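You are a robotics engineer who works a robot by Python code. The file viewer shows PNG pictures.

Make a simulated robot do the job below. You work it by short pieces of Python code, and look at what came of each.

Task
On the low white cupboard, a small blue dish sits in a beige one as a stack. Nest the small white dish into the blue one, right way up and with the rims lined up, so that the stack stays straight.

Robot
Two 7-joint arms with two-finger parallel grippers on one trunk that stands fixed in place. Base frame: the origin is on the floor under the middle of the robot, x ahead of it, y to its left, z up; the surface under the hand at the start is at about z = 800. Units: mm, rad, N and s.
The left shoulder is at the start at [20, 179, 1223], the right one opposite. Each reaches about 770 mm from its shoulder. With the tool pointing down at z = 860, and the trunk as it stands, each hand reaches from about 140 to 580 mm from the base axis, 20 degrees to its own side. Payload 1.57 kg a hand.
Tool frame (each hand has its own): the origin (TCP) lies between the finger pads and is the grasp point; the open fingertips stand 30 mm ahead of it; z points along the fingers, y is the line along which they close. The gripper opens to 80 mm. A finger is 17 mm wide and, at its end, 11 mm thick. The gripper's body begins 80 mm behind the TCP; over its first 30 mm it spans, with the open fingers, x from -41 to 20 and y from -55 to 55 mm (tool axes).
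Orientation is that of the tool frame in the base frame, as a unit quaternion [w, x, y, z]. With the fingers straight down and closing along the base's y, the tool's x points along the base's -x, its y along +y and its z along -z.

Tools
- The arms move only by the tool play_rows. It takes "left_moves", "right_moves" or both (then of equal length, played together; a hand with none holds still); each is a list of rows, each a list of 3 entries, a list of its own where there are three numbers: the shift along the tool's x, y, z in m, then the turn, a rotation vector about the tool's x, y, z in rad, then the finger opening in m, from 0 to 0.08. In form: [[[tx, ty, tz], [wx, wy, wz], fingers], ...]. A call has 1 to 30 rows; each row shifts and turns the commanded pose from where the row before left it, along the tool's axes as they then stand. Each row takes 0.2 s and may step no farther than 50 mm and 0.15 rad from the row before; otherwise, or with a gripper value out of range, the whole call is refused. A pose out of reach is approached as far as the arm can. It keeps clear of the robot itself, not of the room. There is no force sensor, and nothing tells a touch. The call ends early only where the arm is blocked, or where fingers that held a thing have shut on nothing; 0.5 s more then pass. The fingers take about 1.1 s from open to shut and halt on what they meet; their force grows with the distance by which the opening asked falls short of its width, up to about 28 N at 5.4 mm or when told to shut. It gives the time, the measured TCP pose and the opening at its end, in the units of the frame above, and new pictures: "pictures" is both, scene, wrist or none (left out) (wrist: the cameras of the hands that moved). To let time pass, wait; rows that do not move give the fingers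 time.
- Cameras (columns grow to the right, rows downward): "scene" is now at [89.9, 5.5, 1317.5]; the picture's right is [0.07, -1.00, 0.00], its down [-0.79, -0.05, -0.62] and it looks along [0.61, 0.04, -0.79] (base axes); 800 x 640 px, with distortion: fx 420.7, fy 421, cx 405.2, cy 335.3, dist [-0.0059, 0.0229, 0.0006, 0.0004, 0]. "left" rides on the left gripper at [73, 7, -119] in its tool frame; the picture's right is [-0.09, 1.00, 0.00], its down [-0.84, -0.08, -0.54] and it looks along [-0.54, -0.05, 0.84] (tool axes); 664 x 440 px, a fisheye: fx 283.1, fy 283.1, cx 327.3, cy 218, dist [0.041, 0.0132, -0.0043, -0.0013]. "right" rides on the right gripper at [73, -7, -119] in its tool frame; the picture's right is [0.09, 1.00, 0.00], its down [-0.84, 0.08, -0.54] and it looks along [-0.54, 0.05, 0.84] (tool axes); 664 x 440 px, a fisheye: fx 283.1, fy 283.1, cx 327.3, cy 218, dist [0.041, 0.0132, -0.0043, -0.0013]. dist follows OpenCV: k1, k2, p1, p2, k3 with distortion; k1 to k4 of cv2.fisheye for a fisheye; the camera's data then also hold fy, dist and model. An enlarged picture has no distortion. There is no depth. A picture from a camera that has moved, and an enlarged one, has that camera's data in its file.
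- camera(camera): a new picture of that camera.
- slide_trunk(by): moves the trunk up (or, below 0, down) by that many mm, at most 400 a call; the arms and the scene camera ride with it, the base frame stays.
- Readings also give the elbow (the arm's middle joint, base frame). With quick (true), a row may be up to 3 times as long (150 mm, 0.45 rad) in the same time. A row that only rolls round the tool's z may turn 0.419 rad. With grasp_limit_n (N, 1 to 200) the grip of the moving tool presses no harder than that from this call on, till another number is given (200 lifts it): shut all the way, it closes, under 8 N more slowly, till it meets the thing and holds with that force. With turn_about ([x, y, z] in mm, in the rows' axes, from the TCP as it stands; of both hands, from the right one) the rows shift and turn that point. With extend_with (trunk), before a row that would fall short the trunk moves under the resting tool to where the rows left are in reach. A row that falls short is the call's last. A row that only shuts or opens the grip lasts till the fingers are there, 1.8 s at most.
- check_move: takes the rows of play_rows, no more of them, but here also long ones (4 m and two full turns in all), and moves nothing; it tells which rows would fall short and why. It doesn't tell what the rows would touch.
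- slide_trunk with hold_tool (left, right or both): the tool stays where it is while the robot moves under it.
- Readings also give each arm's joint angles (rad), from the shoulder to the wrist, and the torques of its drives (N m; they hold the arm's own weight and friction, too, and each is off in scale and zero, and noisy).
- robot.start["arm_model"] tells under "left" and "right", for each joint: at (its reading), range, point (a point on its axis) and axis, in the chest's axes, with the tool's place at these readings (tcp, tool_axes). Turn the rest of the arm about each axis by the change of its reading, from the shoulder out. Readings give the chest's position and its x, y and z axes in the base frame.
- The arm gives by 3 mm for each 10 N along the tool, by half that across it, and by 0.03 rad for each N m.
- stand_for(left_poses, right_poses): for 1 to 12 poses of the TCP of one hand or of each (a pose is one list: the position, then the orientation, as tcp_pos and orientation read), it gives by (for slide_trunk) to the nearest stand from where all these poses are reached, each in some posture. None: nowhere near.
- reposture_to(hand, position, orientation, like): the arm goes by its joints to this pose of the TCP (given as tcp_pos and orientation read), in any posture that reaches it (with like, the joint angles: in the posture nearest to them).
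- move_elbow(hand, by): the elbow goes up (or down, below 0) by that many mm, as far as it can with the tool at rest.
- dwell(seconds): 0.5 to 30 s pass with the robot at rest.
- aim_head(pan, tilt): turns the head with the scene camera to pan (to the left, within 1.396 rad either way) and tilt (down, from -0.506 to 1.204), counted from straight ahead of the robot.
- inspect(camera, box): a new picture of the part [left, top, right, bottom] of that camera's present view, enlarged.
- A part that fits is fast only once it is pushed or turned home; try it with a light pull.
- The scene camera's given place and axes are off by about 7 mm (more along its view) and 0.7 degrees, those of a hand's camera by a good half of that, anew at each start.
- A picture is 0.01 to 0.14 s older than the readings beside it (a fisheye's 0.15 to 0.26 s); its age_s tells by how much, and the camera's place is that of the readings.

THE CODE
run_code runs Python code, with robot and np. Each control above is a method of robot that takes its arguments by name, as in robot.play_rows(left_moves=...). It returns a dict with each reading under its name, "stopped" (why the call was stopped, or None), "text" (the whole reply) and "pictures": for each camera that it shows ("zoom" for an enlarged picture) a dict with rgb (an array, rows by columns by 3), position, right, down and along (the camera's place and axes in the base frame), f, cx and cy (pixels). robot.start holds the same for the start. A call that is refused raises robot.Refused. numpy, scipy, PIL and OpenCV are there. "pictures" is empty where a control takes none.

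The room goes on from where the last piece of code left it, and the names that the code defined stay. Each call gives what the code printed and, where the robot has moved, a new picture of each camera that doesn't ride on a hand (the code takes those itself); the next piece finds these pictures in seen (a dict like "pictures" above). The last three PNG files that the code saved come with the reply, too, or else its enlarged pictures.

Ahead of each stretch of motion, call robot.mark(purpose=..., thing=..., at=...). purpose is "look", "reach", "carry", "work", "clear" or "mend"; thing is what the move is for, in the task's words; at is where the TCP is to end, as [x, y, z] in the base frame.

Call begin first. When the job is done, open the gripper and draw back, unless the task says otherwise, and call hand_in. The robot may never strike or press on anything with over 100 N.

Request:
begin()

```text
The code runs in /workdir/runs/start0.
time: 0.0
left_tcp_pos: [444.9, 332.0, 1048.6]
left_orientation: [0.0, 0.0, 1.0, 0.0]
left_width: 80.0
left_joint angles: [1.098, 0.897, -0.696, 1.473, 1.201, -2.011, 0.365]
left_joint torques: [12.68, 2.44, 4.65, 2.06, -0.06, -0.09, 0.11]
left_elbow: [204.5, 394.9, 1155.2]
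right_tcp_pos: [460.0, -45.0, 1048.0]
right_orientation: [0.0, 0.001, 1.0, 0.0]
right_width: 79.9
right_joint angles: [1.566, 0.379, -1.449, 1.422, -1.593, 1.688, -2.098]
right_joint torques: [13.51, 0.21, 4.6, 0.82, -0.06, -0.03, 0.07]
right_elbow: [300.4, -262.9, 1225.7]
trunk travel left (down, up): [-277.0, 293.0]
chest position: [-0.7, 0.1, 1222.8]
chest axes: [[1.0, 0.0002, 0.0], [-0.0002, 1.0, 0.0], [0.0, 0.0, 1.0]]
head pan, tilt: [0.068, 0.908]
at 0 s; pictures: scene
```

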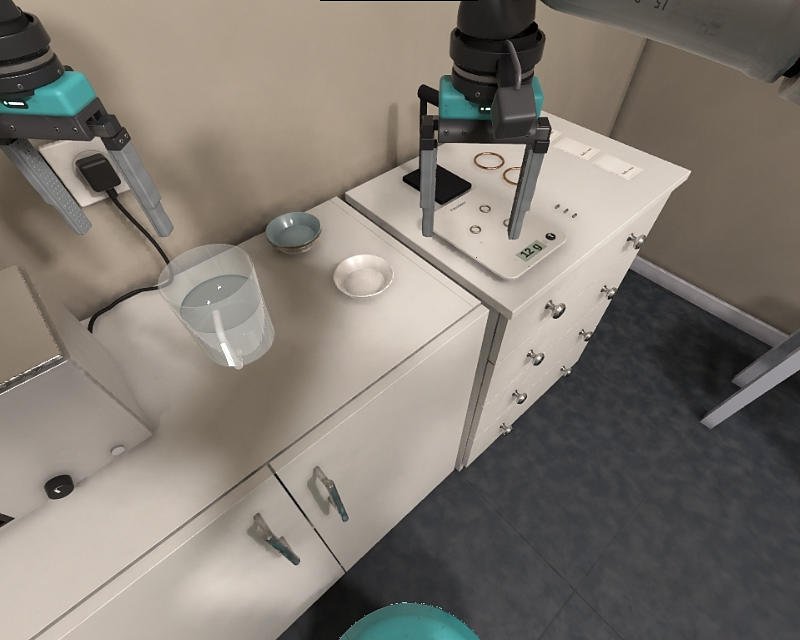

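```python
import json
from PIL import Image
print(robot.start.keys())
print(robot.start['arm_model'])
for k,v in robot.start['pictures'].items(): print(k,{a:b for a,b in v.items() if a!='rgb'})
z=robot.inspect(camera='scene',box=[245,190,425,325]); Z0=z['pictures']['zoom']
print({a:b for a,b in Z0.items() if a!='rgb'}, Z0['rgb'].shape)
Image.fromarray(Z0['rgb']).save('z0.png')
L0=robot.camera(camera='left')['pictures']['left']; R0=robot.camera(camera='right')['pictures']['right']
Image.fromarray(L0['rgb']).save('l0.png');Image.fromarray(R0['rgb']).save('r0.png')
print({a:b for a,b in L0.items() if a!='rgb'});print({a:b for a,b in R0.items() if a!='rgb'})
```

```text
dict_keys(['stopped', 'text', 'time', 'left_tcp_pos', 'left_orientation', 'left_width', 'left_joint angles', 'left_joint torques', 'left_elbow', 'right_tcp_pos', 'right_orientation', 'right_width', 'right_joint angles', 'right_joint torques', 'right_elbow', 'trunk travel left (down, up)', 'chest position', 'chest axes', 'head pan, tilt', 'pictures', 'arm_model'])
{'left': {'at': [1.09851, 0.8964, -0.69674, 1.47376, 1.20131, -2.0101, 0.3653], 'range': [[-1.15192, 2.96706], [-0.40143, 2.56563], [-2.56563, 2.56563], [0.03491, 2.51327], [-2.86234, 2.86234], [-2.00713, 2.00713], [-3.00197, 3.00197]], 'point': [[20.0, 113.2, 0.0], [20.0, 179.2, 0.0], [68.6, 247.5, -24.8], [204.4, 395.3, -69.8], [290.6, 390.6, -42.5], [445.2, 331.6, 35.3], [445.2, 331.6, -19.7]], 'axis': [[0.0, -1.0, 0.0], [0.4549, 0.0, 0.8906], [-0.5561, -0.7811, 0.284], [0.2416, -0.4789, -0.844], [-0.8454, 0.3231, -0.4253], [-0.357, -0.9341, -0.0001], [-0.0001, -0.0001, 1.0]], 'slides': [False, False, False, False, False, False, False], 'tcp': [445.2, 331.6, -174.7], 'tool_axes': [[-1.0, -0.0002, -0.0001], [-0.0002, 1.0, 0.0001], [0.0001, 0.0001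, -1.0]]}, 'right': {'at': [1.56486, 0.37874, -1.44862, 1.42227, -1.59401, 1.68826, -2.09841], 'range': [[-1.15192, 2.96706], [-0.40143, 2.56563], [-2.56563, 2.56563], [0.03491, 2.51327], [-2.86234, 2.86234], [-2.00713, 2.00713], [-3.00197, 3.00197]], 'point': [[20.0, -113.2, 0.0], [20.0, -179.2, 0.0], [101.2, -211.5, -0.5], [301.0, -260.8, 1.8], [368.5, -201.3, 11.3], [460.1, -44.5, 32.8], [460.1, -44.5, -22.2]], 'axis': [[0.0, -1.0, 0.0], [-0.0059, 0.0, -1.0], [0.9291, -0.3698, -0.0055], [-0.0392, -0.1133, 0.9928], [0.5011, 0.8574, 0.1176], [-0.8634, 0.5046, 0.0001], [0.0001, 0.0004, -1.0]], 'slides': [False, False, False, False, False, False, False], 'tcp': [460.2, -44.5, -177.2], 'tool_axes': [[-1.0, 0.0014, -0.0001], [0.0014, 1.0, 0.0004], [0.0001, 0.0004, -1.0]]}}
scene {'position': array([  89.9,    5.5, 1317.5]), 'right': array([ 0.0684, -0.9977,  0.    ]), 'down': array([-0.7863, -0.0539, -0.6154]), 'along': array([ 0.614 ,  0.0421, -0.7882]), 'f': 420.7, 'cx': 405.2, 'cy': 335.3, 'fy': 421.0, 'dist': array([-0.0059,  0.0229,  0.0006,  0.0004,  0.    ]), 'model': 'radial', 'age_s': 0.037}
right {'position': array([ 386. ,  -51.6, 1164.5]), 'right': array([-9.190e-02,  9.958e-01,  3.000e-04]), 'down': array([0.837 , 0.0771, 0.5417]), 'along': array([ 0.5394,  0.0501, -0.8406]), 'f': 283.1, 'cx': 327.3, 'cy': 218.0, 'fy': 283.1, 'dist': array([ 0.041 ,  0.0132, -0.0043, -0.0013]), 'model': 'fisheye', 'age_s': 0.185}
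left {'position': array([ 371. ,  339.7, 1167.7]), 'right': array([9.100e-02, 9.959e-01, 9.000e-04]), 'down': array([ 0.8377, -0.077 ,  0.5407]), 'along': array([ 0.5385, -0.0484, -0.8412]), 'f': 283.1, 'cx': 327.3, 'cy': 218.0, 'fy': 283.1, 'dist': array([ 0.041 ,  0.0132, -0.0043, -0.0013]), 'model': 'fisheye', 'age_s': 0.18}
{'position': array([  89.9,    5.5, 1317.5]), 'right': array([ 0.0684, -0.9977,  0.    ]), 'down': array([-0.7863, -0.0539, -0.6154]), 'along': array([ 0.614 ,  0.0421, -0.7882]), 'f': 1868.1, 'cx': 711.8, 'cy': 665.5, 'age_s': 0.037} (640, 800, 3)
{'position': array([ 371. ,  339.7, 1167.7]), 'right': array([9.100e-02, 9.959e-01, 9.000e-04]), 'down': array([ 0.8377, -0.077 ,  0.5407]), 'along': array([ 0.5385, -0.0484, -0.8412]), 'f': 283.1, 'cx': 327.3, 'cy': 218.0, 'fy': 283.1, 'dist': array([ 0.041 ,  0.0132, -0.0043, -0.0013]), 'model': 'fisheye', 'age_s': 0.18}
{'position': array([ 386. ,  -51.6, 1164.5]), 'right': array([-9.190e-02,  9.958e-01,  3.000e-04]), 'down': array([0.837 , 0.0771, 0.5417]), 'along': array([ 0.5394,  0.0501, -0.8406]), 'f': 283.1, 'cx': 327.3, 'cy': 218.0, 'fy': 283.1, 'dist': array([ 0.041 ,  0.0132, -0.0043, -0.0013]), 'model': 'fisheye', 'age_s': 0.185}
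at 0 s; pictures: z0.png, l0.png, r0.png
```

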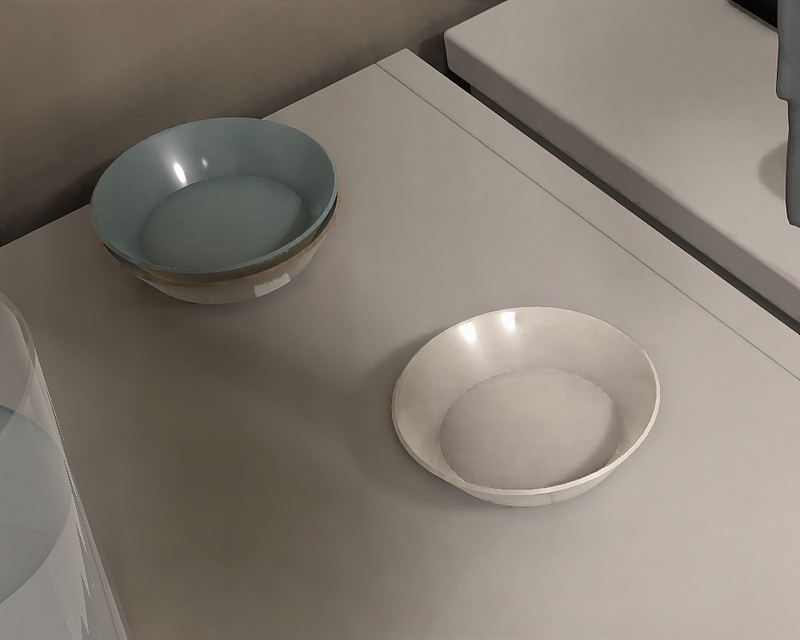

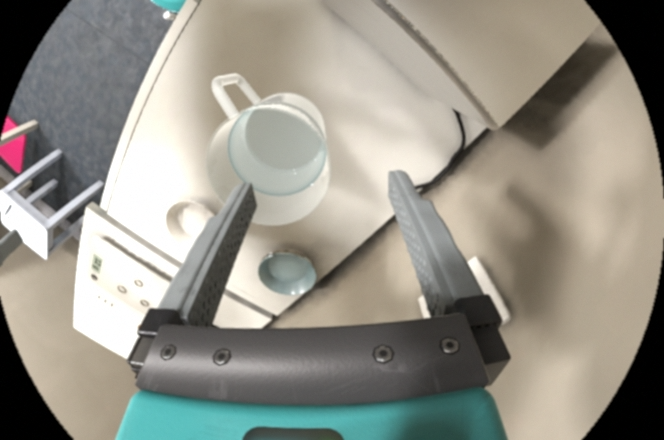

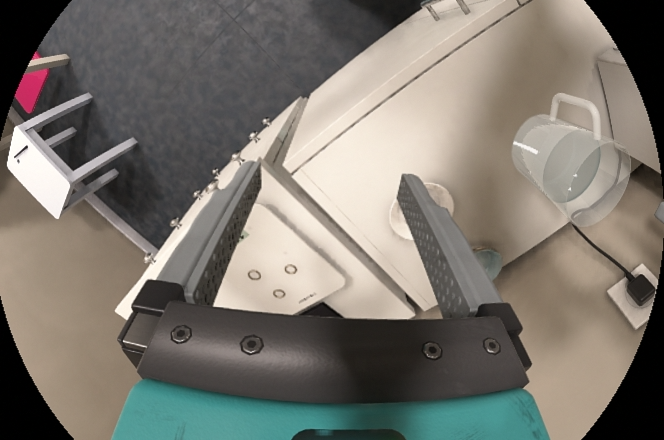

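```python
import cv2
def ray(P,u,v):
    pts=np.array([[[u,v]]],float)
    K=np.array([[P['f'],0,P['cx']],[0,P.get('fy',P['f']),P['cy']],[0,0,1]])
    m=P.get('model')
    if m=='fisheye': x,y=cv2.fisheye.undistortPoints(pts,K,np.array(P['dist'],float))[0,0]
    elif m=='radial': x,y=cv2.undistortPoints(pts,K,np.array(P['dist'],float))[0,0]
    else: x,y=(u-P['cx'])/P['f'],(v-P['cy'])/P.get('fy',P['f'])
    d=x*P['right']+y*P['down']+P['along']; return d/np.linalg.norm(d)
def proj(P,X):
    X=np.atleast_2d(X)-P['position']
    c=np.stack([X@P['right'],X@P['down'],X@P['along']],1)
    K=np.array([[P['f'],0,P['cx']],[0,P.get('fy',P['f']),P['cy']],[0,0,1]])
    m=P.get('model')
    if m=='fisheye': return cv2.fisheye.projectPoints(c[None].copy(),np.zeros(3),np.zeros(3),K,np.array(P['dist'],float))[0].reshape(-1,2)
    if m=='radial': return cv2.projectPoints(c,np.zeros(3),np.zeros(3),K,np.array(P['dist'],float))[0].reshape(-1,2)
    return np.stack([c[:,0]/c[:,2]*K[0,0]+K[0,2],c[:,1]/c[:,2]*K[1,1]+K[1,2]],1)
def onz(P,u,v,z):
    d=ray(P,u,v); return P['position']+d*(z-P['position'][2])/d[2]
def tri(obs):
    A=np.zeros((3,3));b=np.zeros(3)
    for P,u,v in obs:
        d=ray(P,u,v);M=np.eye(3)-np.outer(d,d);A+=M;b+=M@P['position']
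    X=np.linalg.solve(A,b)
    return X,[np.linalg.norm(np.cross(X-P['position'],ray(P,u,v))) for P,u,v in obs]
S0=robot.start['pictures']['scene']
print(tri([(Z0,215,195),(L0,287,274)]))
print(tri([(Z0,526,400),(L0,191,220),(R0,421,211)]))
ZW=robot.inspect(camera='scene',box=[318,240,408,312])['pictures']['zoom']
ZB=robot.inspect(camera='scene',box=[248,197,338,269])['pictures']['zoom']
ZL=robot.inspect(camera='left',box=[150,170,330,310])['pictures']['zoom']
ZR=robot.inspect(camera='right',box=[370,165,520,295])['pictures']['zoom']
Image.fromarray(np.hstack([ZW['rgb'],ZB['rgb']])).save('a.png');Image.fromarray(ZL['rgb']).save('b.png');Image.fromarray(ZR['rgb']).save('c.png')
```

```text
(array([682.26321333, 246.19742333, 842.26976861]), [np.float64(2.2220418632416634), np.float64(2.222041863241739)])
(array([580.25292883, 106.42942877, 827.6099749 ]), [np.float64(8.772729115571568), np.float64(6.4610220589129765), np.float64(4.497454631083349)])
at 0 s; pictures: a.png, b.png, c.png
```

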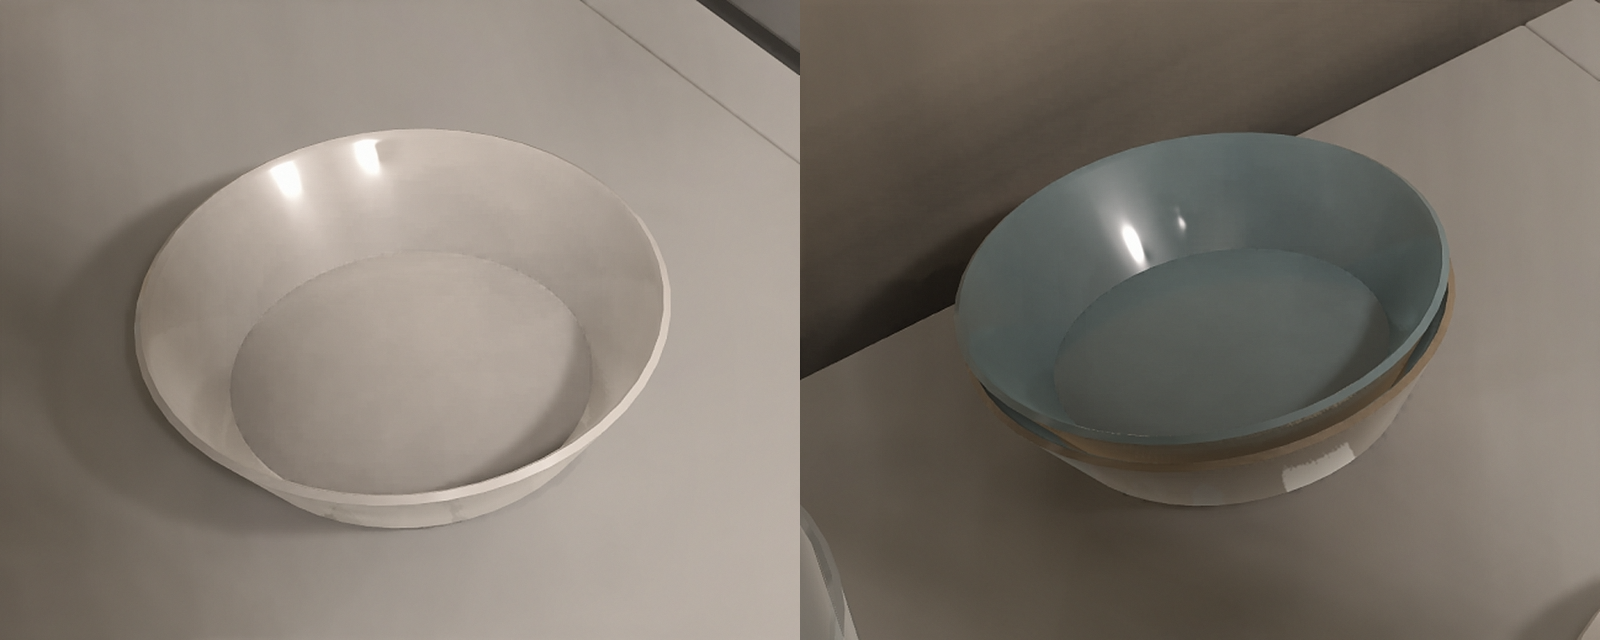

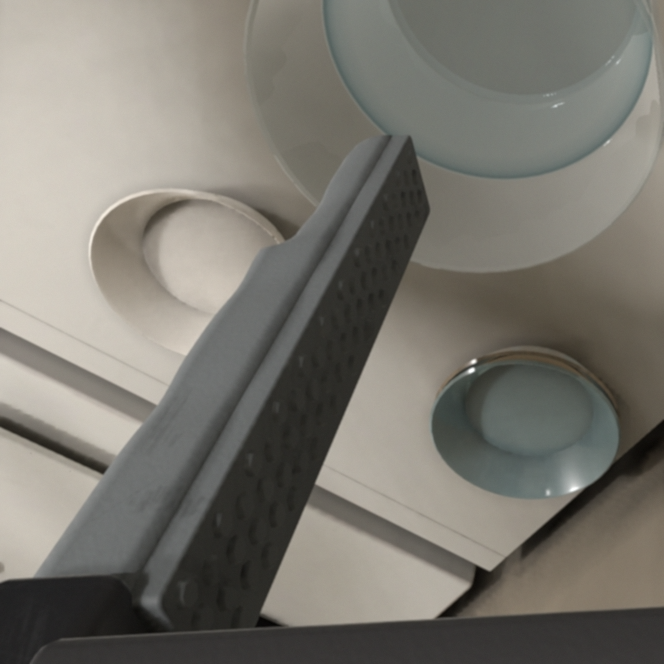

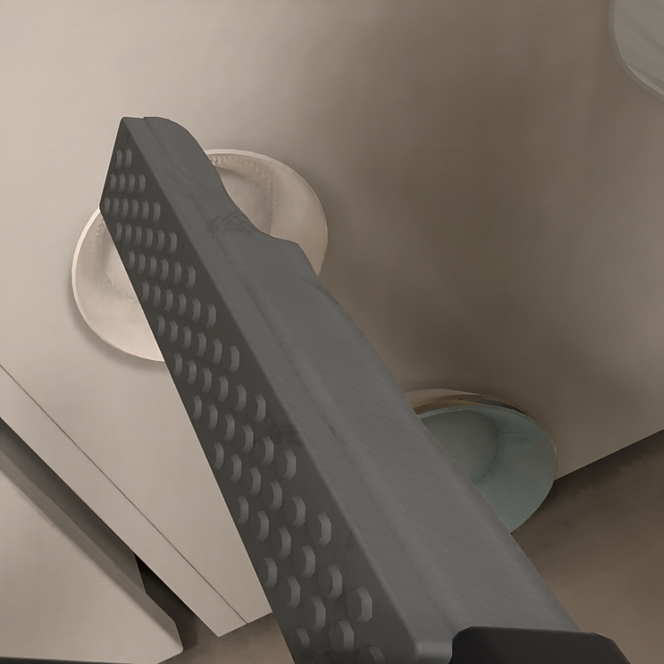

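```python
from scipy.optimize import least_squares
from scipy.ndimage import map_coordinates, gaussian_filter
def refine(P,pts,w=5,sig=1.0):
    pts=np.array(pts,np.float32);(cx,cy),(a,b),an=cv2.fitEllipse(pts)
    g=[gaussian_filter(P['rgb'][...,i].astype(float),sig) for i in range(3)]
    an=np.radians(an);Rm=np.array([[np.cos(an),-np.sin(an)],[np.sin(an),np.cos(an)]])
    out=[]
    for p in pts:
        q=Rm.T@(p-[cx,cy]); n=Rm@(q/np.array([a*a,b*b]));n/=np.linalg.norm(n)
        s=np.arange(-w,w+.01,.25);xy=p+s[:,None]*n
        v=np.array([map_coordinates(gg,[xy[:,1],xy[:,0]],order=1) for gg in g])
        d=np.linalg.norm(np.gradient(v,axis=1),axis=0);out.append(xy[np.argmax(d)])
    return np.array(out)
def circ(P,pts,z):
    X=np.array([onz(P,u,v,z) for u,v in pts])[:,:2]
    r=least_squares(lambda p:np.linalg.norm(X-p[:2],axis=1)-p[2],[*X.mean(0),40]);return r.x,np.std(r.fun)
def joint(obs,x0):
    def f(p):
        return np.concatenate([np.linalg.norm(np.array([onz(P,u,v,p[2]) for u,v in pts])[:,:2]-p[:2],axis=1)-p[3] for P,pts in obs])
    r=least_squares(f,x0);return r.x,np.std(r.fun)
w_s=[(135,325),(150,267),(200,204),(300,149),(420,128),(520,144),(600,183),(655,245),(671,300),(660,362),(620,422),(560,466),(480,494),(385,504),(290,492),(210,455),(155,397)]
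wf_s=[(231,390),(250,327),(300,281),(360,257),(430,250),(500,263),(560,298),(592,365),(580,418),(250,450)]
b_s=[(x-800,y) for x,y in [(955,315),(975,253),(1040,190),(1130,148),(1240,132),(1330,144),(1400,180),(1440,230),(1449,275),(1432,325),(1380,381),(1300,421),(1200,442),(1100,441),(1020,415),(970,365)]]
w_l=[(89,255),(100,218),(130,196),(170,188),(220,195),(260,215),(283,237),(100,295),(130,328),(165,349)]
b_l=[(431,425),(443,388),(475,366),(520,360),(570,372),(605,400),(620,437),(607,472),(575,493),(535,499),(490,490),(450,464)]
w_r=[(210,149),(250,152),(290,169),(318,200),(328,240),(320,272),(97,212),(77,243),(71,280),(82,320),(115,350),(155,361)]
b_r=[(420,414),(470,404),(515,411),(545,433),(557,465),(546,500),(518,528)]
for z in (820,830,840):
    print(z,'W',circ(ZW,w_s,z),circ(ZL,w_l,z),circ(ZR,w_r,z))
    print(z,'B',circ(ZB,b_s,z),circ(ZL,b_l,z),circ(ZR,b_r,z))
print(joint([(ZW,w_s),(ZL,w_l),(ZR,w_r)],[580,106,828,50]))
print(joint([(ZL,w_l),(ZR,w_r)],[580,106,828,50]))
print(joint([(ZB,b_s),(ZL,b_l),(ZR,b_r)],[680,246,838,50]))
print(joint([(ZL,b_l),(ZR,b_r)],[680,246,838,50]))
for z in (800,805,810): print(circ(ZW,wf_s,z))
```

```text
820 W (array([601.98372543, 111.28340075,  50.97686248]), np.float64(0.27058112655862787)) (array([592.69009178, 104.44870804,  50.92176341]), np.float64(0.4222743129837459)) (array([586.65784965, 108.51071062,  50.3418898 ]), np.float64(0.40458224654357683))
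820 B (array([715.10869996, 258.19589033,  51.68261494]), np.float64(0.4848682914852828)) (array([704.07174763, 240.50251745,  50.434177  ]), np.float64(0.9503435735922168)) (array([699.60818024, 255.04915833,  52.82755465]), np.float64(0.45398538877242006))
830 W (array([591.69058522, 109.15710124,  49.95220193]), np.float64(0.26514230994441845)) (array([586.31419038, 111.21463533,  49.45723182]), np.float64(0.4101295239994789)) (array([580.83323863, 103.86308477,  48.88058675]), np.float64(0.39283820455393703))
830 B (array([702.54169092, 253.11657595,  50.64376841]), np.float64(0.4751221951739999)) (array([694.49246239, 243.35547927,  48.9836686 ]), np.float64(0.923011287897916)) (array([690.50489489, 246.14787652,  51.29409878]), np.float64(0.44080729330731255))
840 W (array([581.39744501, 107.03080172,  48.92754138]), np.float64(0.25970349333016074)) (array([579.93828898, 117.98056262,  47.99270023]), np.float64(0.3979847350151692)) (array([575.00862761,  99.21545892,  47.41928371]), np.float64(0.381094162564294))
840 B (array([689.97468187, 248.03726157,  49.60492188]), np.float64(0.46537609886277354)) (array([684.91317716, 246.20844109,  47.5331602 ]), np.float64(0.8956790022035535)) (array([681.40160955, 237.2465947 ,  49.76064292]), np.float64(0.4276291978421999))
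(array([588.02051645, 108.93724035, 829.4645372 ,  50.0725083 ]), np.float64(3.39716154982041))
(array([585.86855317, 106.7852546 , 825.27220997,  49.37798934]), np.float64(1.7749759692338687))
(array([687.3554081 , 245.73467091, 839.02906319,  48.94731299]), np.float64(3.7955843469475936))
(array([689.13919687, 244.30610336, 833.66433204,  49.44429478]), np.float64(2.091665313880115))
(array([604.41859954, 111.86007873,  35.40934863]), np.float64(0.22611140717368697))
(array([599.44740535, 110.83244512,  35.06722931]), np.float64(0.22392675589665767))
(array([594.47621115, 109.80481151,  34.72511   ]), np.float64(0.22174210461959967))
at 0 s; pictures: none, as the robot has not moved
```

```python
ZJ=robot.inspect(camera='scene',box=[130,230,310,380])['pictures']['zoom']
ZJL=robot.inspect(camera='left',box=[185,60,355,235])['pictures']['zoom']
Image.fromarray(ZJ['rgb']).save('a.png');Image.fromarray(ZJL['rgb']).save('b.png')
def coax(P,pts,c,x0):
    r=least_squares(lambda p:np.linalg.norm(np.array([onz(P,u,v,p[0]) for u,v in pts])[:,:2]-c,axis=1)-p[1],x0);return r.x,np.std(r.fun)
cW=circ(ZW,w_s,835)[0];print(cW)
print('floor',coax(ZW,wf_s,cW[:2],[815,35]))
print('foot',coax(ZW,[(300,509),(345,522),(400,527),(455,522),(500,509),(540,489)],cW[:2],[815,35]))
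cB=circ(ZB,b_s,842)[0];print(cB)
print('beige rim',coax(ZB,[(x-800,y) for x,y in [(1456,290),(1445,335),(1400,390),(1330,435),(1250,462),(1160,471),(1080,460),(1020,432),(985,395)]],cB[:2],[835,50]))
print('blue floor',coax(ZB,[(x-800,y) for x,y in [(1053,375),(1075,318),(1130,276),(1200,253),(1260,249),(1330,265),(1375,297),(1391,330)]],cB[:2],[825,35]))
print('beige foot',coax(ZB,[(x-800,y) for x,y in [(1120,490),(1165,502),(1215,505),(1285,492),(1330,472),(1370,445)]],cB[:2],[815,35]))
Image.fromarray(np.vstack([cv2.resize(ZW['rgb'][110:550,110:700],None,fx=2,fy=2,interpolation=cv2.INTER_CUBIC),cv2.resize(ZB['rgb'][110:550,110:700],None,fx=2,fy=2,interpolation=cv2.INTER_CUBIC)])).save('c.png')
```

```text
[586.54401511 108.09395148  49.43987166]
floor (array([817.99539871,  34.17713297]), np.float64(0.2246193747484694))
foot (array([817.81334951,  38.74790446]), np.float64(0.057406486279527325))
[687.46128006 247.0213987   49.39715257]
beige rim (array([835.31129848,  48.97649218]), np.float64(0.3574925127736577))
blue floor (array([824.2321449 ,  34.28813148]), np.float64(0.17654338142993214))
beige foot (array([815.22258248,  35.90862205]), np.float64(0.14858627837960223))
at 0 s; pictures: a.png, b.png, c.png
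```

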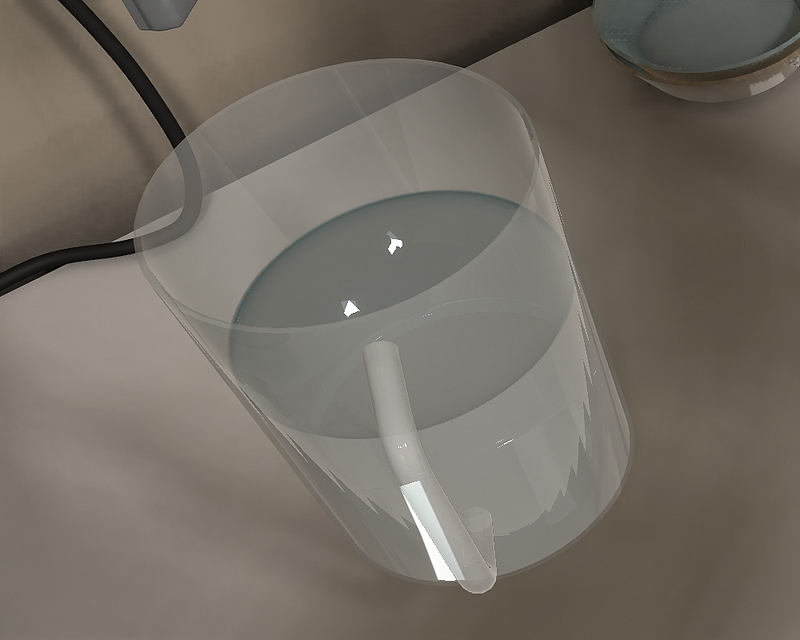

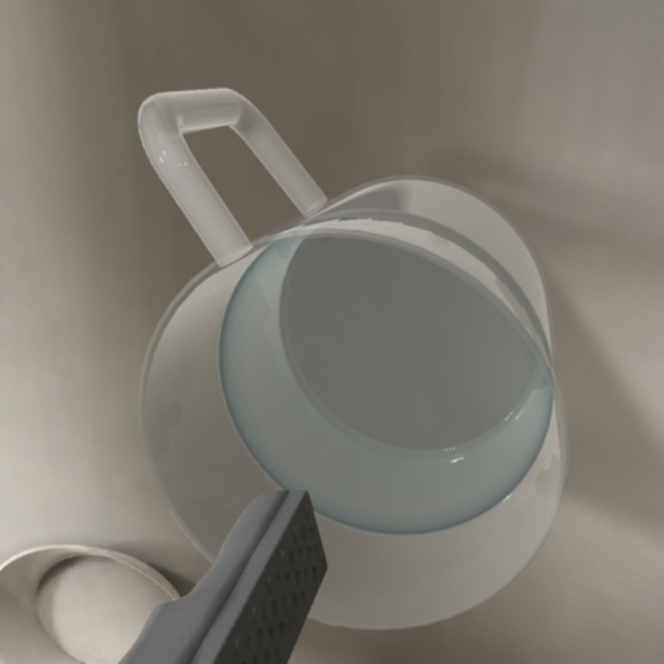

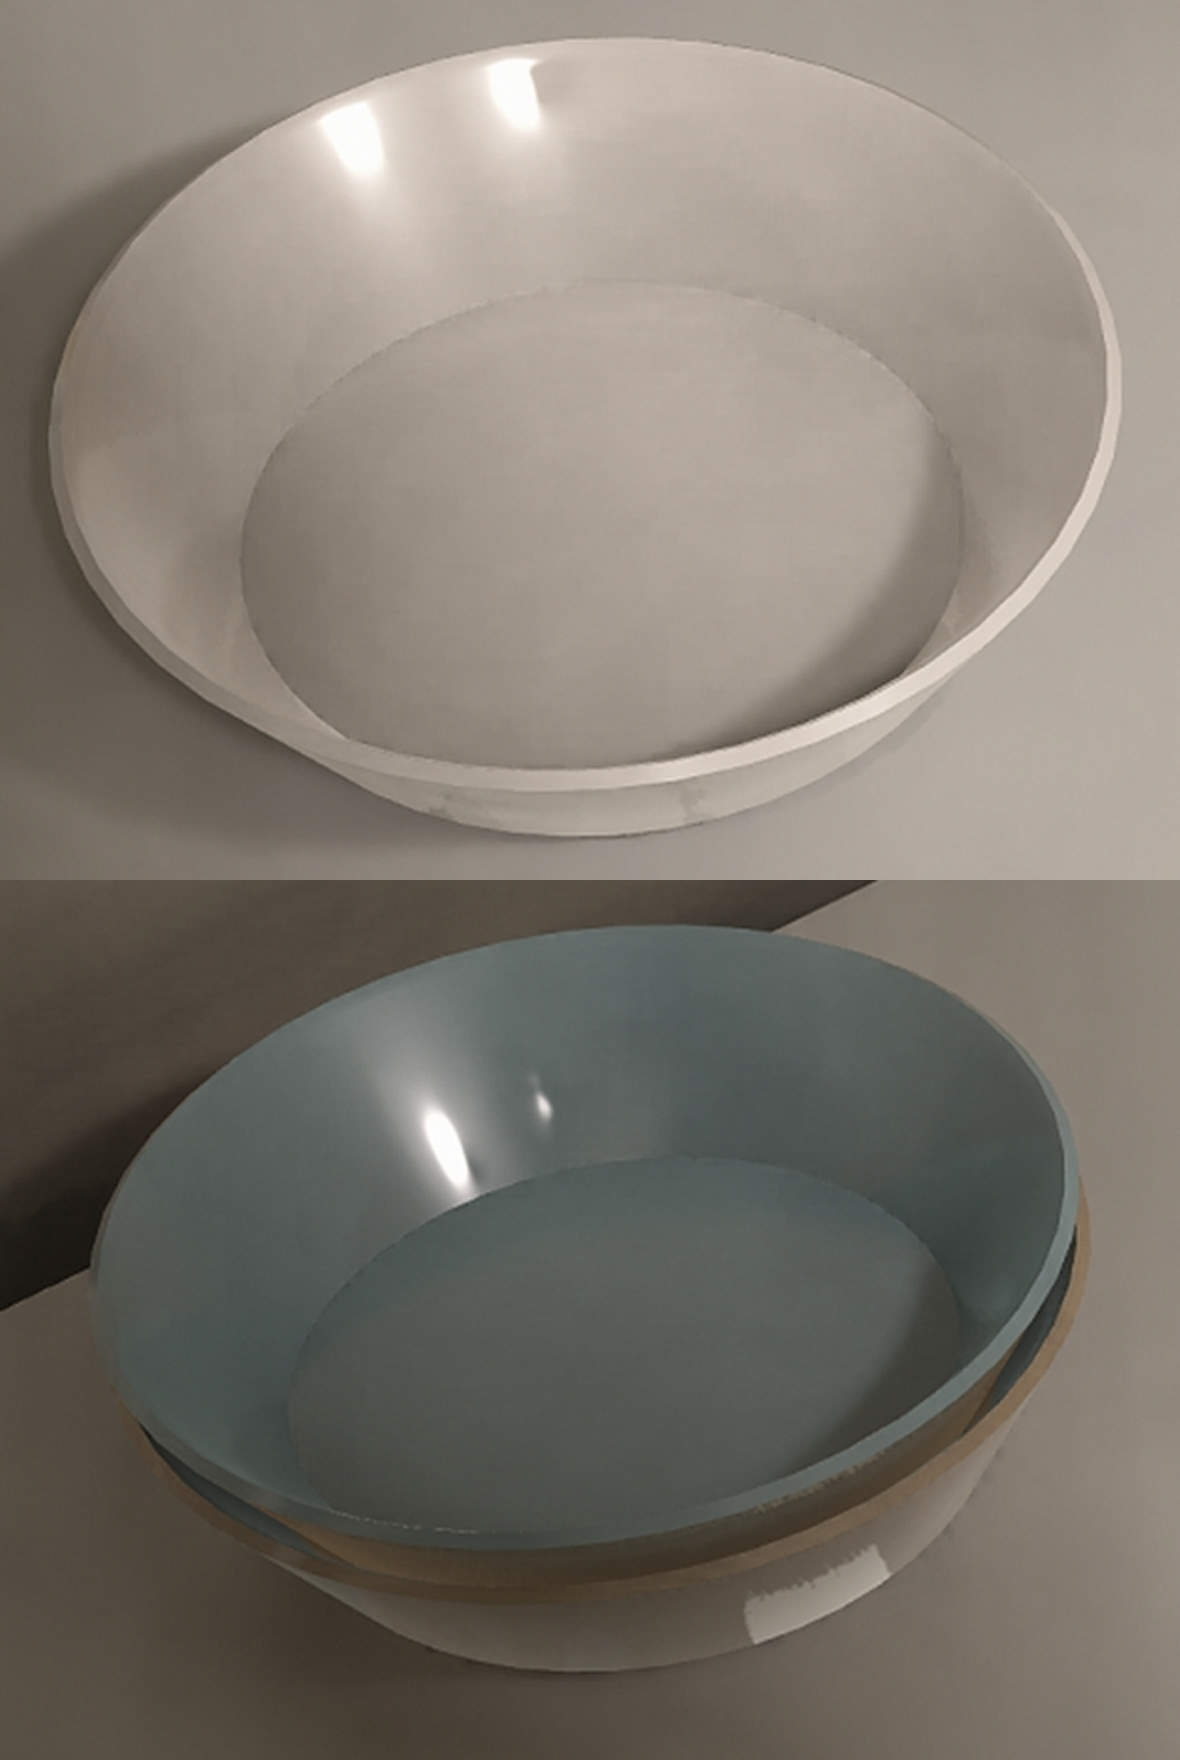

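```python
j_s=[(134,235),(150,180),(200,128),(270,85),(340,64),(400,58),(470,70),(520,103),(540,150),(525,205),(470,264),(400,303),(330,325),(260,328),(190,308),(150,275)]
j_l=[(137,410),(150,340),(190,282),(250,243),(320,228),(400,240),(480,282),(540,350),(568,440),(555,520),(500,590),(430,625),(370,630),(310,620),(205,555),(160,490)]
print('jug',joint([(ZJ,j_s),(ZJL,j_l)],[480,290,950,60]))
print('handle',tri([(ZJ,402,452),(ZJL,158,120)]),tri([(ZJ,478,575),(ZJL,228,103)]))
print('corner',tri([(Z0,407,48),(ZL,491,570),(ZR,219,636)]))
for uv in [(337,197),(490,309),(270,463),(85,322)]: print(uv,onz(S0,*uv,812))
from scipy.spatial.transform import Rotation as Rot, Slerp
AM=robot.start['arm_model']
def fk(h,q,chest=np.array([-0.7,0.1,1222.8])):
    m=AM[h];Rm=np.eye(3);t=np.zeros(3);pts=[]
    for i in range(7):
        p=np.array(m['point'][i]);a=np.array(m['axis'][i]);a=a/np.linalg.norm(a)
        pts.append(Rm@p+t+chest)
        Ri=Rot.from_rotvec(a*(q[i]-m['at'][i])).as_matrix()
        t=Rm@(p-Ri@p)+t;Rm=Rm@Ri
    return Rm@np.array(m['tcp'])+t+chest,Rm@np.array(m['tool_axes']).T,np.array(pts)
def toolR(az,tilt,side):
    a,t=np.radians(az),np.radians(tilt)
    z=np.array([np.sin(t)*np.cos(a),np.sin(t)*np.sin(a),-np.cos(t)]);x=side*np.array([-np.sin(a),np.cos(a),0])
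    return np.stack([x,np.cross(z,x),z],1)
def pinch(c,az,tilt,side,depth=9,r=48.5):
    Rm=toolR(az,tilt,side);a=np.radians(az)
    rim=np.array(c)-r*np.array([np.cos(a),np.sin(a),0])
    return rim-(30-depth)*Rm[:,2],Rm
def q2R(q): return Rot.from_quat([q[1],q[2],q[3],q[0]]).as_matrix()
def R2q(Rm): x,y,z,w=Rot.from_matrix(Rm).as_quat();return [w,x,y,z]
def row(p0,R0_,p1,R1,w): return [list(map(float,R0_.T@(p1-p0)/1000)),list(map(float,Rot.from_matrix(R0_.T@R1).as_rotvec())),float(w)]
W=np.array([586,107,826.]);B=np.array([688,245,833.])
for h in ('left','right'):
  p0=np.array(robot.start[h+'_tcp_pos']);Rs=q2R(robot.start[h+'_orientation'])
  for side in (1,-1):
    for az in (-30,0,20,40):
        p1,R1=pinch(W,az,37,side);p2,R2=pinch(B+[0,0,10],max(az,20),35,side)
        c=robot.check_move(**{h+'_moves':[row(p0,Rs,p1,R1,.02),row(p1,R1,p2,R2,.02)]})
        print(h,side,az,p1.round(),p2.round(),c['text'][:420].replace('\n',' | '))
```

```text
jug (array([459.52204944, 280.65954052, 948.75766857,  55.87266219]), np.float64(1.156086194045026))
handle (array([381.16035482, 244.45045995, 924.05240841]), [np.float64(0.6960712226617126), np.float64(0.6960712226617046)]) (array([381.39420746, 242.430431  , 862.88032491]), [np.float64(0.7227044558310645), np.float64(0.7227044558310406)])
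corner (array([829.89977997, 195.51860911, 809.15762805]), [np.float64(5.87209385993085), np.float64(1.5781137813461654), np.float64(4.45475381420531)])
(337, 197) [833.29750136 196.86365267 812.        ]
(490, 309) [546.31640327 -99.44175149 812.        ]
(270, 463) [273.2376089  185.18792603 812.        ]
(85, 322) [476.04280619 532.10687899 812.        ]
left 1 -30 [533. 138. 843.] [631. 224. 860.] every row is in reach
left 1 0 [525. 107. 843.] [631. 224. 860.] every row is in reach
left 1 20 [529.  86. 843.] [631. 224. 860.] every row is in reach
left 1 40 [539.  68. 843.] [642. 206. 860.] left hand would fall short: row 1, 2 (row 1: the arm would meet the other arm; short by 73.0 mm and 0.227 rad; the last pose is in reach with the trunk moved by -50.0 mm; with extend_with the robot looks for a place from which the rows are in reach)
left -1 -30 [533. 138. 843.] [631. 224. 860.] every row is in reach
left -1 0 [525. 107. 843.] [631. 224. 860.] every row is in reach
left -1 20 [529.  86. 843.] [631. 224. 860.] every row is in reach
left -1 40 [539.  68. 843.] [642. 206. 860.] left hand would fall short: row 1, 2 (row 1: the arm would meet the other arm; short by 44.0 mm and 0.279 rad; the last pose is in reach with the trunk moved by -50.0 mm; with extend_with the robot looks for a place from which the rows are in reach)
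right 1 -30 [533. 138. 843.] [631. 224. 860.] right hand would fall short: row 1, 2 (row 1: the arm would meet the robot's body; short by 32.0 mm and 0.244 rad; no clear posture reaches the last pose from here; with extend_with the robot looks for a place from which the rows are in reach)
right 1 0 [525. 107. 843.] [631. 224. 860.] right hand would fall short: row 2 (row 2: joint 2 at its end (1 is at the shoulder); short by 105.0 mm and 0.227 rad; no clear posture reaches the last pose from here; with extend_with the robot looks for a place from which the rows are in reach)
right 1 20 [529.  86. 843.] [631. 224. 860.] right hand would fall short: row 2 (row 2: the arm is stretched; short by 96.0 mm and 0.017 rad; no clear posture reaches the last pose from here; with extend_with the robot looks for a place from which the rows are in reach)
right 1 40 [539.  68. 843.] [642. 206. 860.] right hand would fall short: row 2 (row 2: the arm is stretched; short by 95.0 mm and 0.017 rad; no clear posture reaches the last pose from here; with extend_with the robot looks for a place from which the rows are in reach)
right -1 -30 [533. 138. 843.] [631. 224. 860.] right hand would fall short: row 1, 2 (row 1: joint 2 at its end (1 is at the shoulder); short by 63.0 mm and 0.279 rad; no clear posture reaches the last pose from here; with extend_with the robot looks for a place from which the rows are in reach)
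right -1 0 [525. 107. 843.] [631. 224. 860.] right hand would fall short: row 2 (row 2: joint 2, 3, 7 at its end (1 is at the shoulder); short by 145.0 mm and 0.314 rad; no clear posture reaches the last pose from here; with extend_with the robot looks for a place from which the rows are in reach)
right -1 20 [529.  86. 843.] [631. 224. 860.] right hand would fall short: row 2 (row 2: joint 3, 7 at its end (1 is at the shoulder); short by 162.0 mm and 0.052 rad; no clear posture reaches the last pose from here; with extend_with the robot looks for a place from which the rows are in reach)
right -1 40 [539.  68. 843.] [642. 206. 860.] right hand would fall short: row 1, 2 (row 1: joint 3, 7 at its end (1 is at the shoulder); short by 37.0 mm and 0.349 rad; no clear posture reaches the last pose from here; with extend_with the robot looks for a place from which the rows are in reach)
at 0 s; pictures: scene
```

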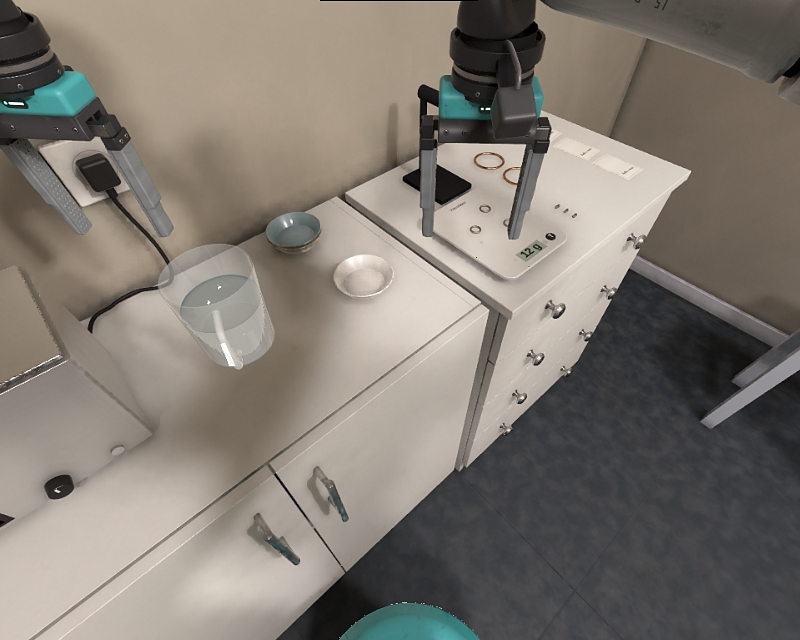

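```python
def box(x0,x1,y0,y1,z0,z1,s=10):
    g=[np.linspace(a,b,max(2,int((b-a)/s)+1)) for a,b in((x0,x1),(y0,y1),(z0,z1))]
    return np.array(np.meshgrid(*g)).reshape(3,-1).T
def hand_pts(w):
    c=box(-45,45,-45,45,-250,-110);c=c[np.hypot(c[:,0],c[:,1])<=47]
    return np.vstack([box(-9,9,w/2,w/2+14,-80,30),box(-9,9,-w/2-14,-w/2,-80,30),box(-41,20,-57,57,-120,-80),c,box(45,100,-22,30,-175,-100)])
from scipy.spatial import cKDTree
pr=np.array(robot.start['right_tcp_pos']);Rr=q2R(robot.start['right_orientation'])
rt=cKDTree(hand_pts(80)@Rr.T+pr)
def cyl(X,c,r,top):
    a=np.maximum(np.linalg.norm(X[:,:2]-c,axis=1)-r,0);b=np.maximum(X[:,2]-top,0);return np.hypot(a,b).min()
def clear(p,Rm,w):
    X=hand_pts(w)@Rm.T+p
    return round(cyl(X,[460,281],57,950)),round(cyl(X,[390,247],22,935)),round(rt.query(X)[0].min())
def ease(n): 
    s=np.arange(1,n+1)/n; return 0.5*s+0.5*(3*s**2-2*s**3)
def bez(P,s):
    P=[np.array(p,float) for p in P]
    while len(P)>1: P=[(1-s)*a+s*b for a,b in zip(P,P[1:])]
    return P[0]
def slerp(Ra,Rb,s): return Ra@Rot.from_rotvec(s*Rot.from_matrix(Ra.T@Rb).as_rotvec()).as_matrix()
def mkrows(p,Rm,path):
    rows=[]
    for p1,R1,w in path:
        rows.append(row(p,Rm,p1,R1,w/1000));p,Rm=p1,R1
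    return rows
p0=np.array(robot.start['left_tcp_pos']);Rs=q2R(robot.start['left_orientation'])
AZ=-8
pg,Rg=pinch(W,AZ,37,-1)
pre=pg-50*Rg[:,2]
path=[(bez([p0,[455,215,1050],pre-95*Rg[:,2]+[15,0,20],pre],s),slerp(Rs,Rg,s),80-58*s) for s in ease(16)]
rows=mkrows(p0,Rs,path)
for (p,Rm,w),r in zip(path,rows): print(p.round(),round(w),clear(p,Rm,w),round(np.linalg.norm(r[0])*1000),round(np.linalg.norm(r[1]),3))
for az in (20,25,30,35):
    p2,R2=pinch(B+[0,0,10],az,34,-1)
    print(az,clear(p2,R2,20),robot.check_move(left_moves=rows+mkrows(pre,Rg,[(pg,Rg,20),(pg+[0,0,45],Rg,20),(p2+[0,0,35],R2,20),(p2,R2,20)]))['text'])
print(clear(pg,Rg,20))
```

```text
[ 446.  319. 1048.] 78 (69, 90, 251) 13 0.057
[ 447.  303. 1047.] 75 (66, 91, 236) 16 0.073
[ 449.  285. 1045.] 72 (61, 90, 219) 19 0.086
[ 450.  265. 1041.] 68 (55, 83, 200) 20 0.098
[ 452.  244. 1035.] 64 (47, 69, 182) 22 0.107
[ 454.  223. 1026.] 60 (37, 56, 164) 22 0.114
[ 456.  203. 1015.] 56 (24, 47, 148) 23 0.118
[ 458.  185. 1002.] 51 (16, 49, 134) 23 0.12
[462. 168. 987.] 46 (29, 61, 117) 22 0.12
[466. 154. 971.] 42 (44, 68, 97) 22 0.118
[470. 143. 955.] 38 (57, 69, 79) 21 0.114
[475. 134. 938.] 34 (46, 52, 63) 20 0.107
[481. 128. 921.] 30 (46, 42, 49) 18 0.098
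[486. 123. 906.] 27 (50, 42, 42) 17 0.086
[491. 121. 893.] 24 (54, 46, 41) 14 0.073
[496. 120. 883.] 22 (56, 49, 40) 11 0.057
20 (19, 100, 117) every row is in reach
25 (33, 106, 116) every row is in reach
30 (47, 115, 105) every row is in reach
35 (62, 126, 96) every row is in reach
(53, 56, 40)
at 0 s; pictures: scene
```

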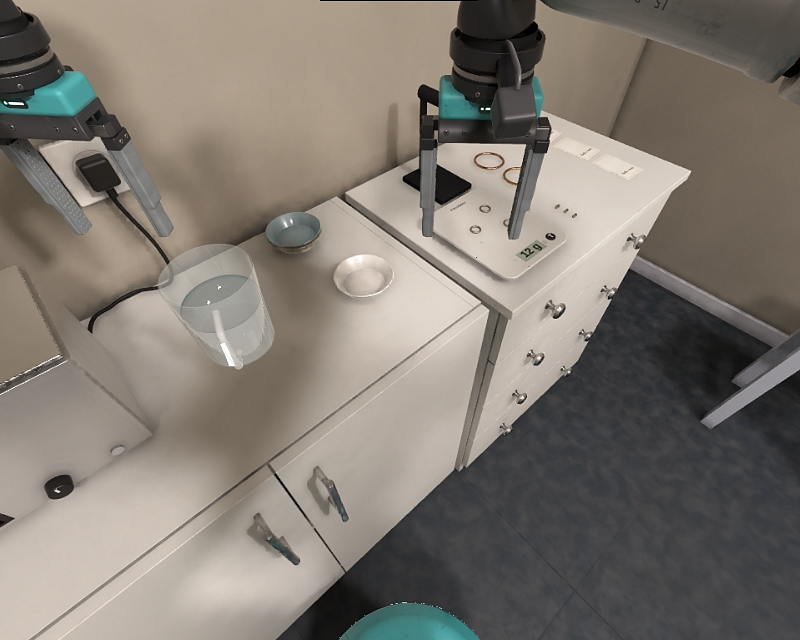

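```python
path=[(bez([p0,[452,175,1062],[450,122,1000],pre],s),slerp(Rs,Rg,s),80-60*s) for s in ease(17)]
rows=mkrows(p0,Rs,path)
for (p,Rm,w),r in zip(path,rows): print(p.round(),round(w),clear(p,Rm,w),round(np.linalg.norm(r[0])*1000),round(np.linalg.norm(r[1]),3))
c=robot.check_move(left_moves=rows);print(c['text'])
# finger reference at full opening
ZF0=robot.inspect(camera='left',box=[215,130,435,290])['pictures']['zoom']
def pose(r): return np.array(r['left_tcp_pos']),q2R(r['left_orientation'])
if 'every row' in c['text'] and min(min(clear(*a)) for a in path)>28:
    robot.mark(purpose='reach',thing='small white dish',at=[float(v) for v in pg])
    r1=robot.play_rows(left_moves=rows[:11],pictures='wrist');print(r1['text'])
    L1=robot.camera(camera='left')['pictures']['left'];Image.fromarray(L1['rgb']).save('a.png')
    Image.fromarray(ZF0['rgb']).save('b.png')
```

```text
[ 446.  316. 1050.] 78 (70, 91, 248) 16 0.053
[ 446.  297. 1050.] 75 (68, 92, 230) 19 0.067
[ 447.  276. 1050.] 72 (66, 94, 210) 21 0.08
[ 448.  254. 1048.] 69 (63, 86, 189) 22 0.09
[ 449.  232. 1045.] 65 (57, 76, 169) 22 0.099
[ 451.  212. 1039.] 61 (50, 68, 151) 22 0.105
[ 452.  193. 1031.] 57 (42, 62, 134) 21 0.11
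[ 455.  175. 1021.] 52 (36, 63, 121) 20 0.113
[ 457.  161. 1008.] 48 (40, 70, 111) 19 0.114
[461. 149. 994.] 43 (51, 77, 101) 19 0.113
[465. 139. 978.] 39 (62, 82, 85) 19 0.11
[469. 132. 960.] 35 (66, 76, 71) 19 0.105
[475. 127. 943.] 31 (55, 59, 58) 19 0.099
[480. 123. 925.] 28 (52, 48, 46) 19 0.09
[486. 121. 909.] 25 (53, 45, 39) 17 0.08
[491. 120. 895.] 22 (55, 47, 39) 15 0.067
[496. 120. 883.] 20 (56, 49, 40) 13 0.053
every row is in reach
time: 2.9
left_tcp_pos: [465.5, 139.3, 977.7]
left_orientation: [0.148, -0.447, 0.865, -0.176]
left_width: 39.2
left_joint angles: [0.909, 0.799, -0.925, 1.946, 0.956, -1.45, 1.885]
left_joint torques: [11.32, 2.35, 5.22, 2.15, -0.16, 0.5, 0.06]
left_elbow: [205.6, 376.7, 1102.4]
right_tcp_pos: [459.9, -45.0, 1048.0]
right_orientation: [0.0, 0.001, 1.0, 0.0]
right_width: 79.9
right_joint angles: [1.566, 0.379, -1.449, 1.422, -1.593, 1.688, -2.098]
right_joint torques: [13.34, 0.17, 4.28, 0.62, -0.02, -0.02, 0.0]
right_elbow: [300.4, -262.9, 1225.7]
left joints allow a turn about the tool's z of: [5.061, -2.094]
trunk travel left (down, up): [-277.0, 293.0]
chest position: [-0.7, 0.1, 1222.9]
chest axes: [[1.0, 0.0, 0.0], [0.0, 1.0, 0.0], [0.0, 0.0, 1.0]]
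head pan, tilt: [0.068, 0.908]
at 3 s; pictures: scene, a.png, b.png
```

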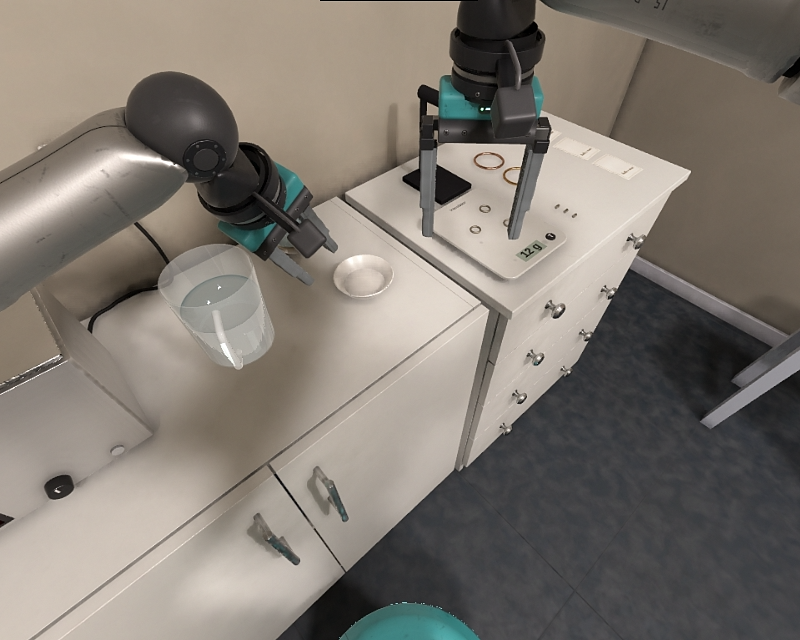

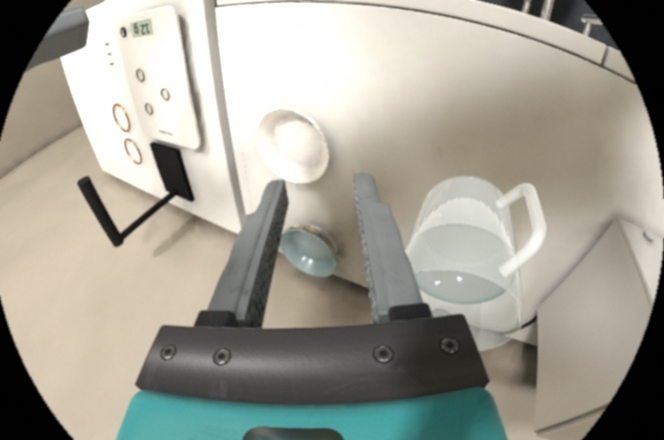

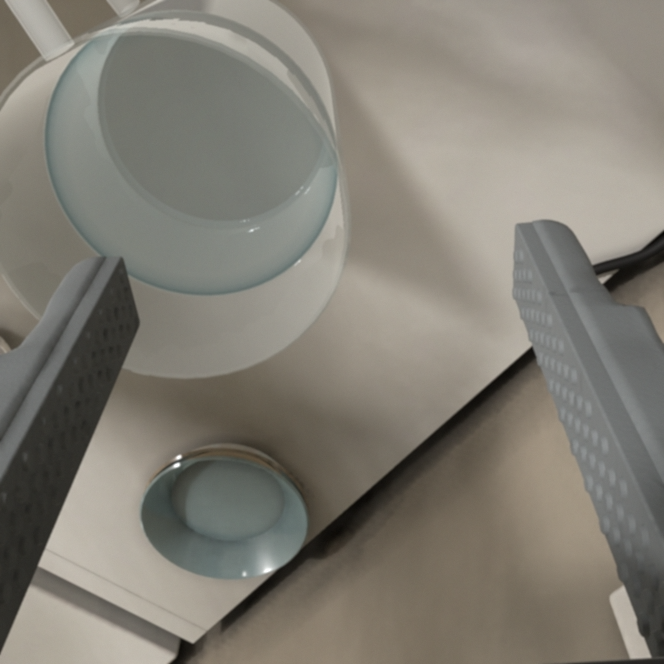

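```python
Z1W=robot.inspect(camera='left',box=[245,98,345,198])['pictures']['zoom']
Z1B=robot.inspect(camera='left',box=[258,160,388,290])['pictures']['zoom']
Z1S=robot.inspect(camera='scene',box=[260,215,400,315])['pictures']['zoom']
Image.fromarray(Z1W['rgb']).save('a.png');Image.fromarray(Z1B['rgb']).save('b.png');Image.fromarray(Z1S['rgb']).save('c.png')
for Z in (L1,Z1W,Z1B): print({a:b for a,b in Z.items() if a!='rgb'})
```

```text
{'position': array([ 369.9,  103.5, 1072.4]), 'right': array([-0.6693,  0.6107, -0.4233]), 'down': array([0.2961, 0.7417, 0.6018]), 'along': array([ 0.6815,  0.2775, -0.6772]), 'f': 283.1, 'cx': 327.3, 'cy': 218.0, 'fy': 283.1, 'dist': array([ 0.041 ,  0.0132, -0.0043, -0.0013]), 'model': 'fisheye', 'age_s': 0.168}
{'position': array([ 369.9,  103.5, 1072.4]), 'right': array([-0.6693,  0.6107, -0.4233]), 'down': array([0.2961, 0.7417, 0.6018]), 'along': array([ 0.6815,  0.2775, -0.6772]), 'f': 1710.3, 'cx': 544.7, 'cy': 785.4, 'age_s': 0.168}
{'position': array([ 369.9,  103.5, 1072.4]), 'right': array([-0.6693,  0.6107, -0.4233]), 'down': array([0.2961, 0.7417, 0.6018]), 'along': array([ 0.6815,  0.2775, -0.6772]), 'f': 1395.5, 'cx': 354.6, 'cy': 295.0, 'age_s': 0.168}
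at 3 s; pictures: a.png, b.png, c.png
```

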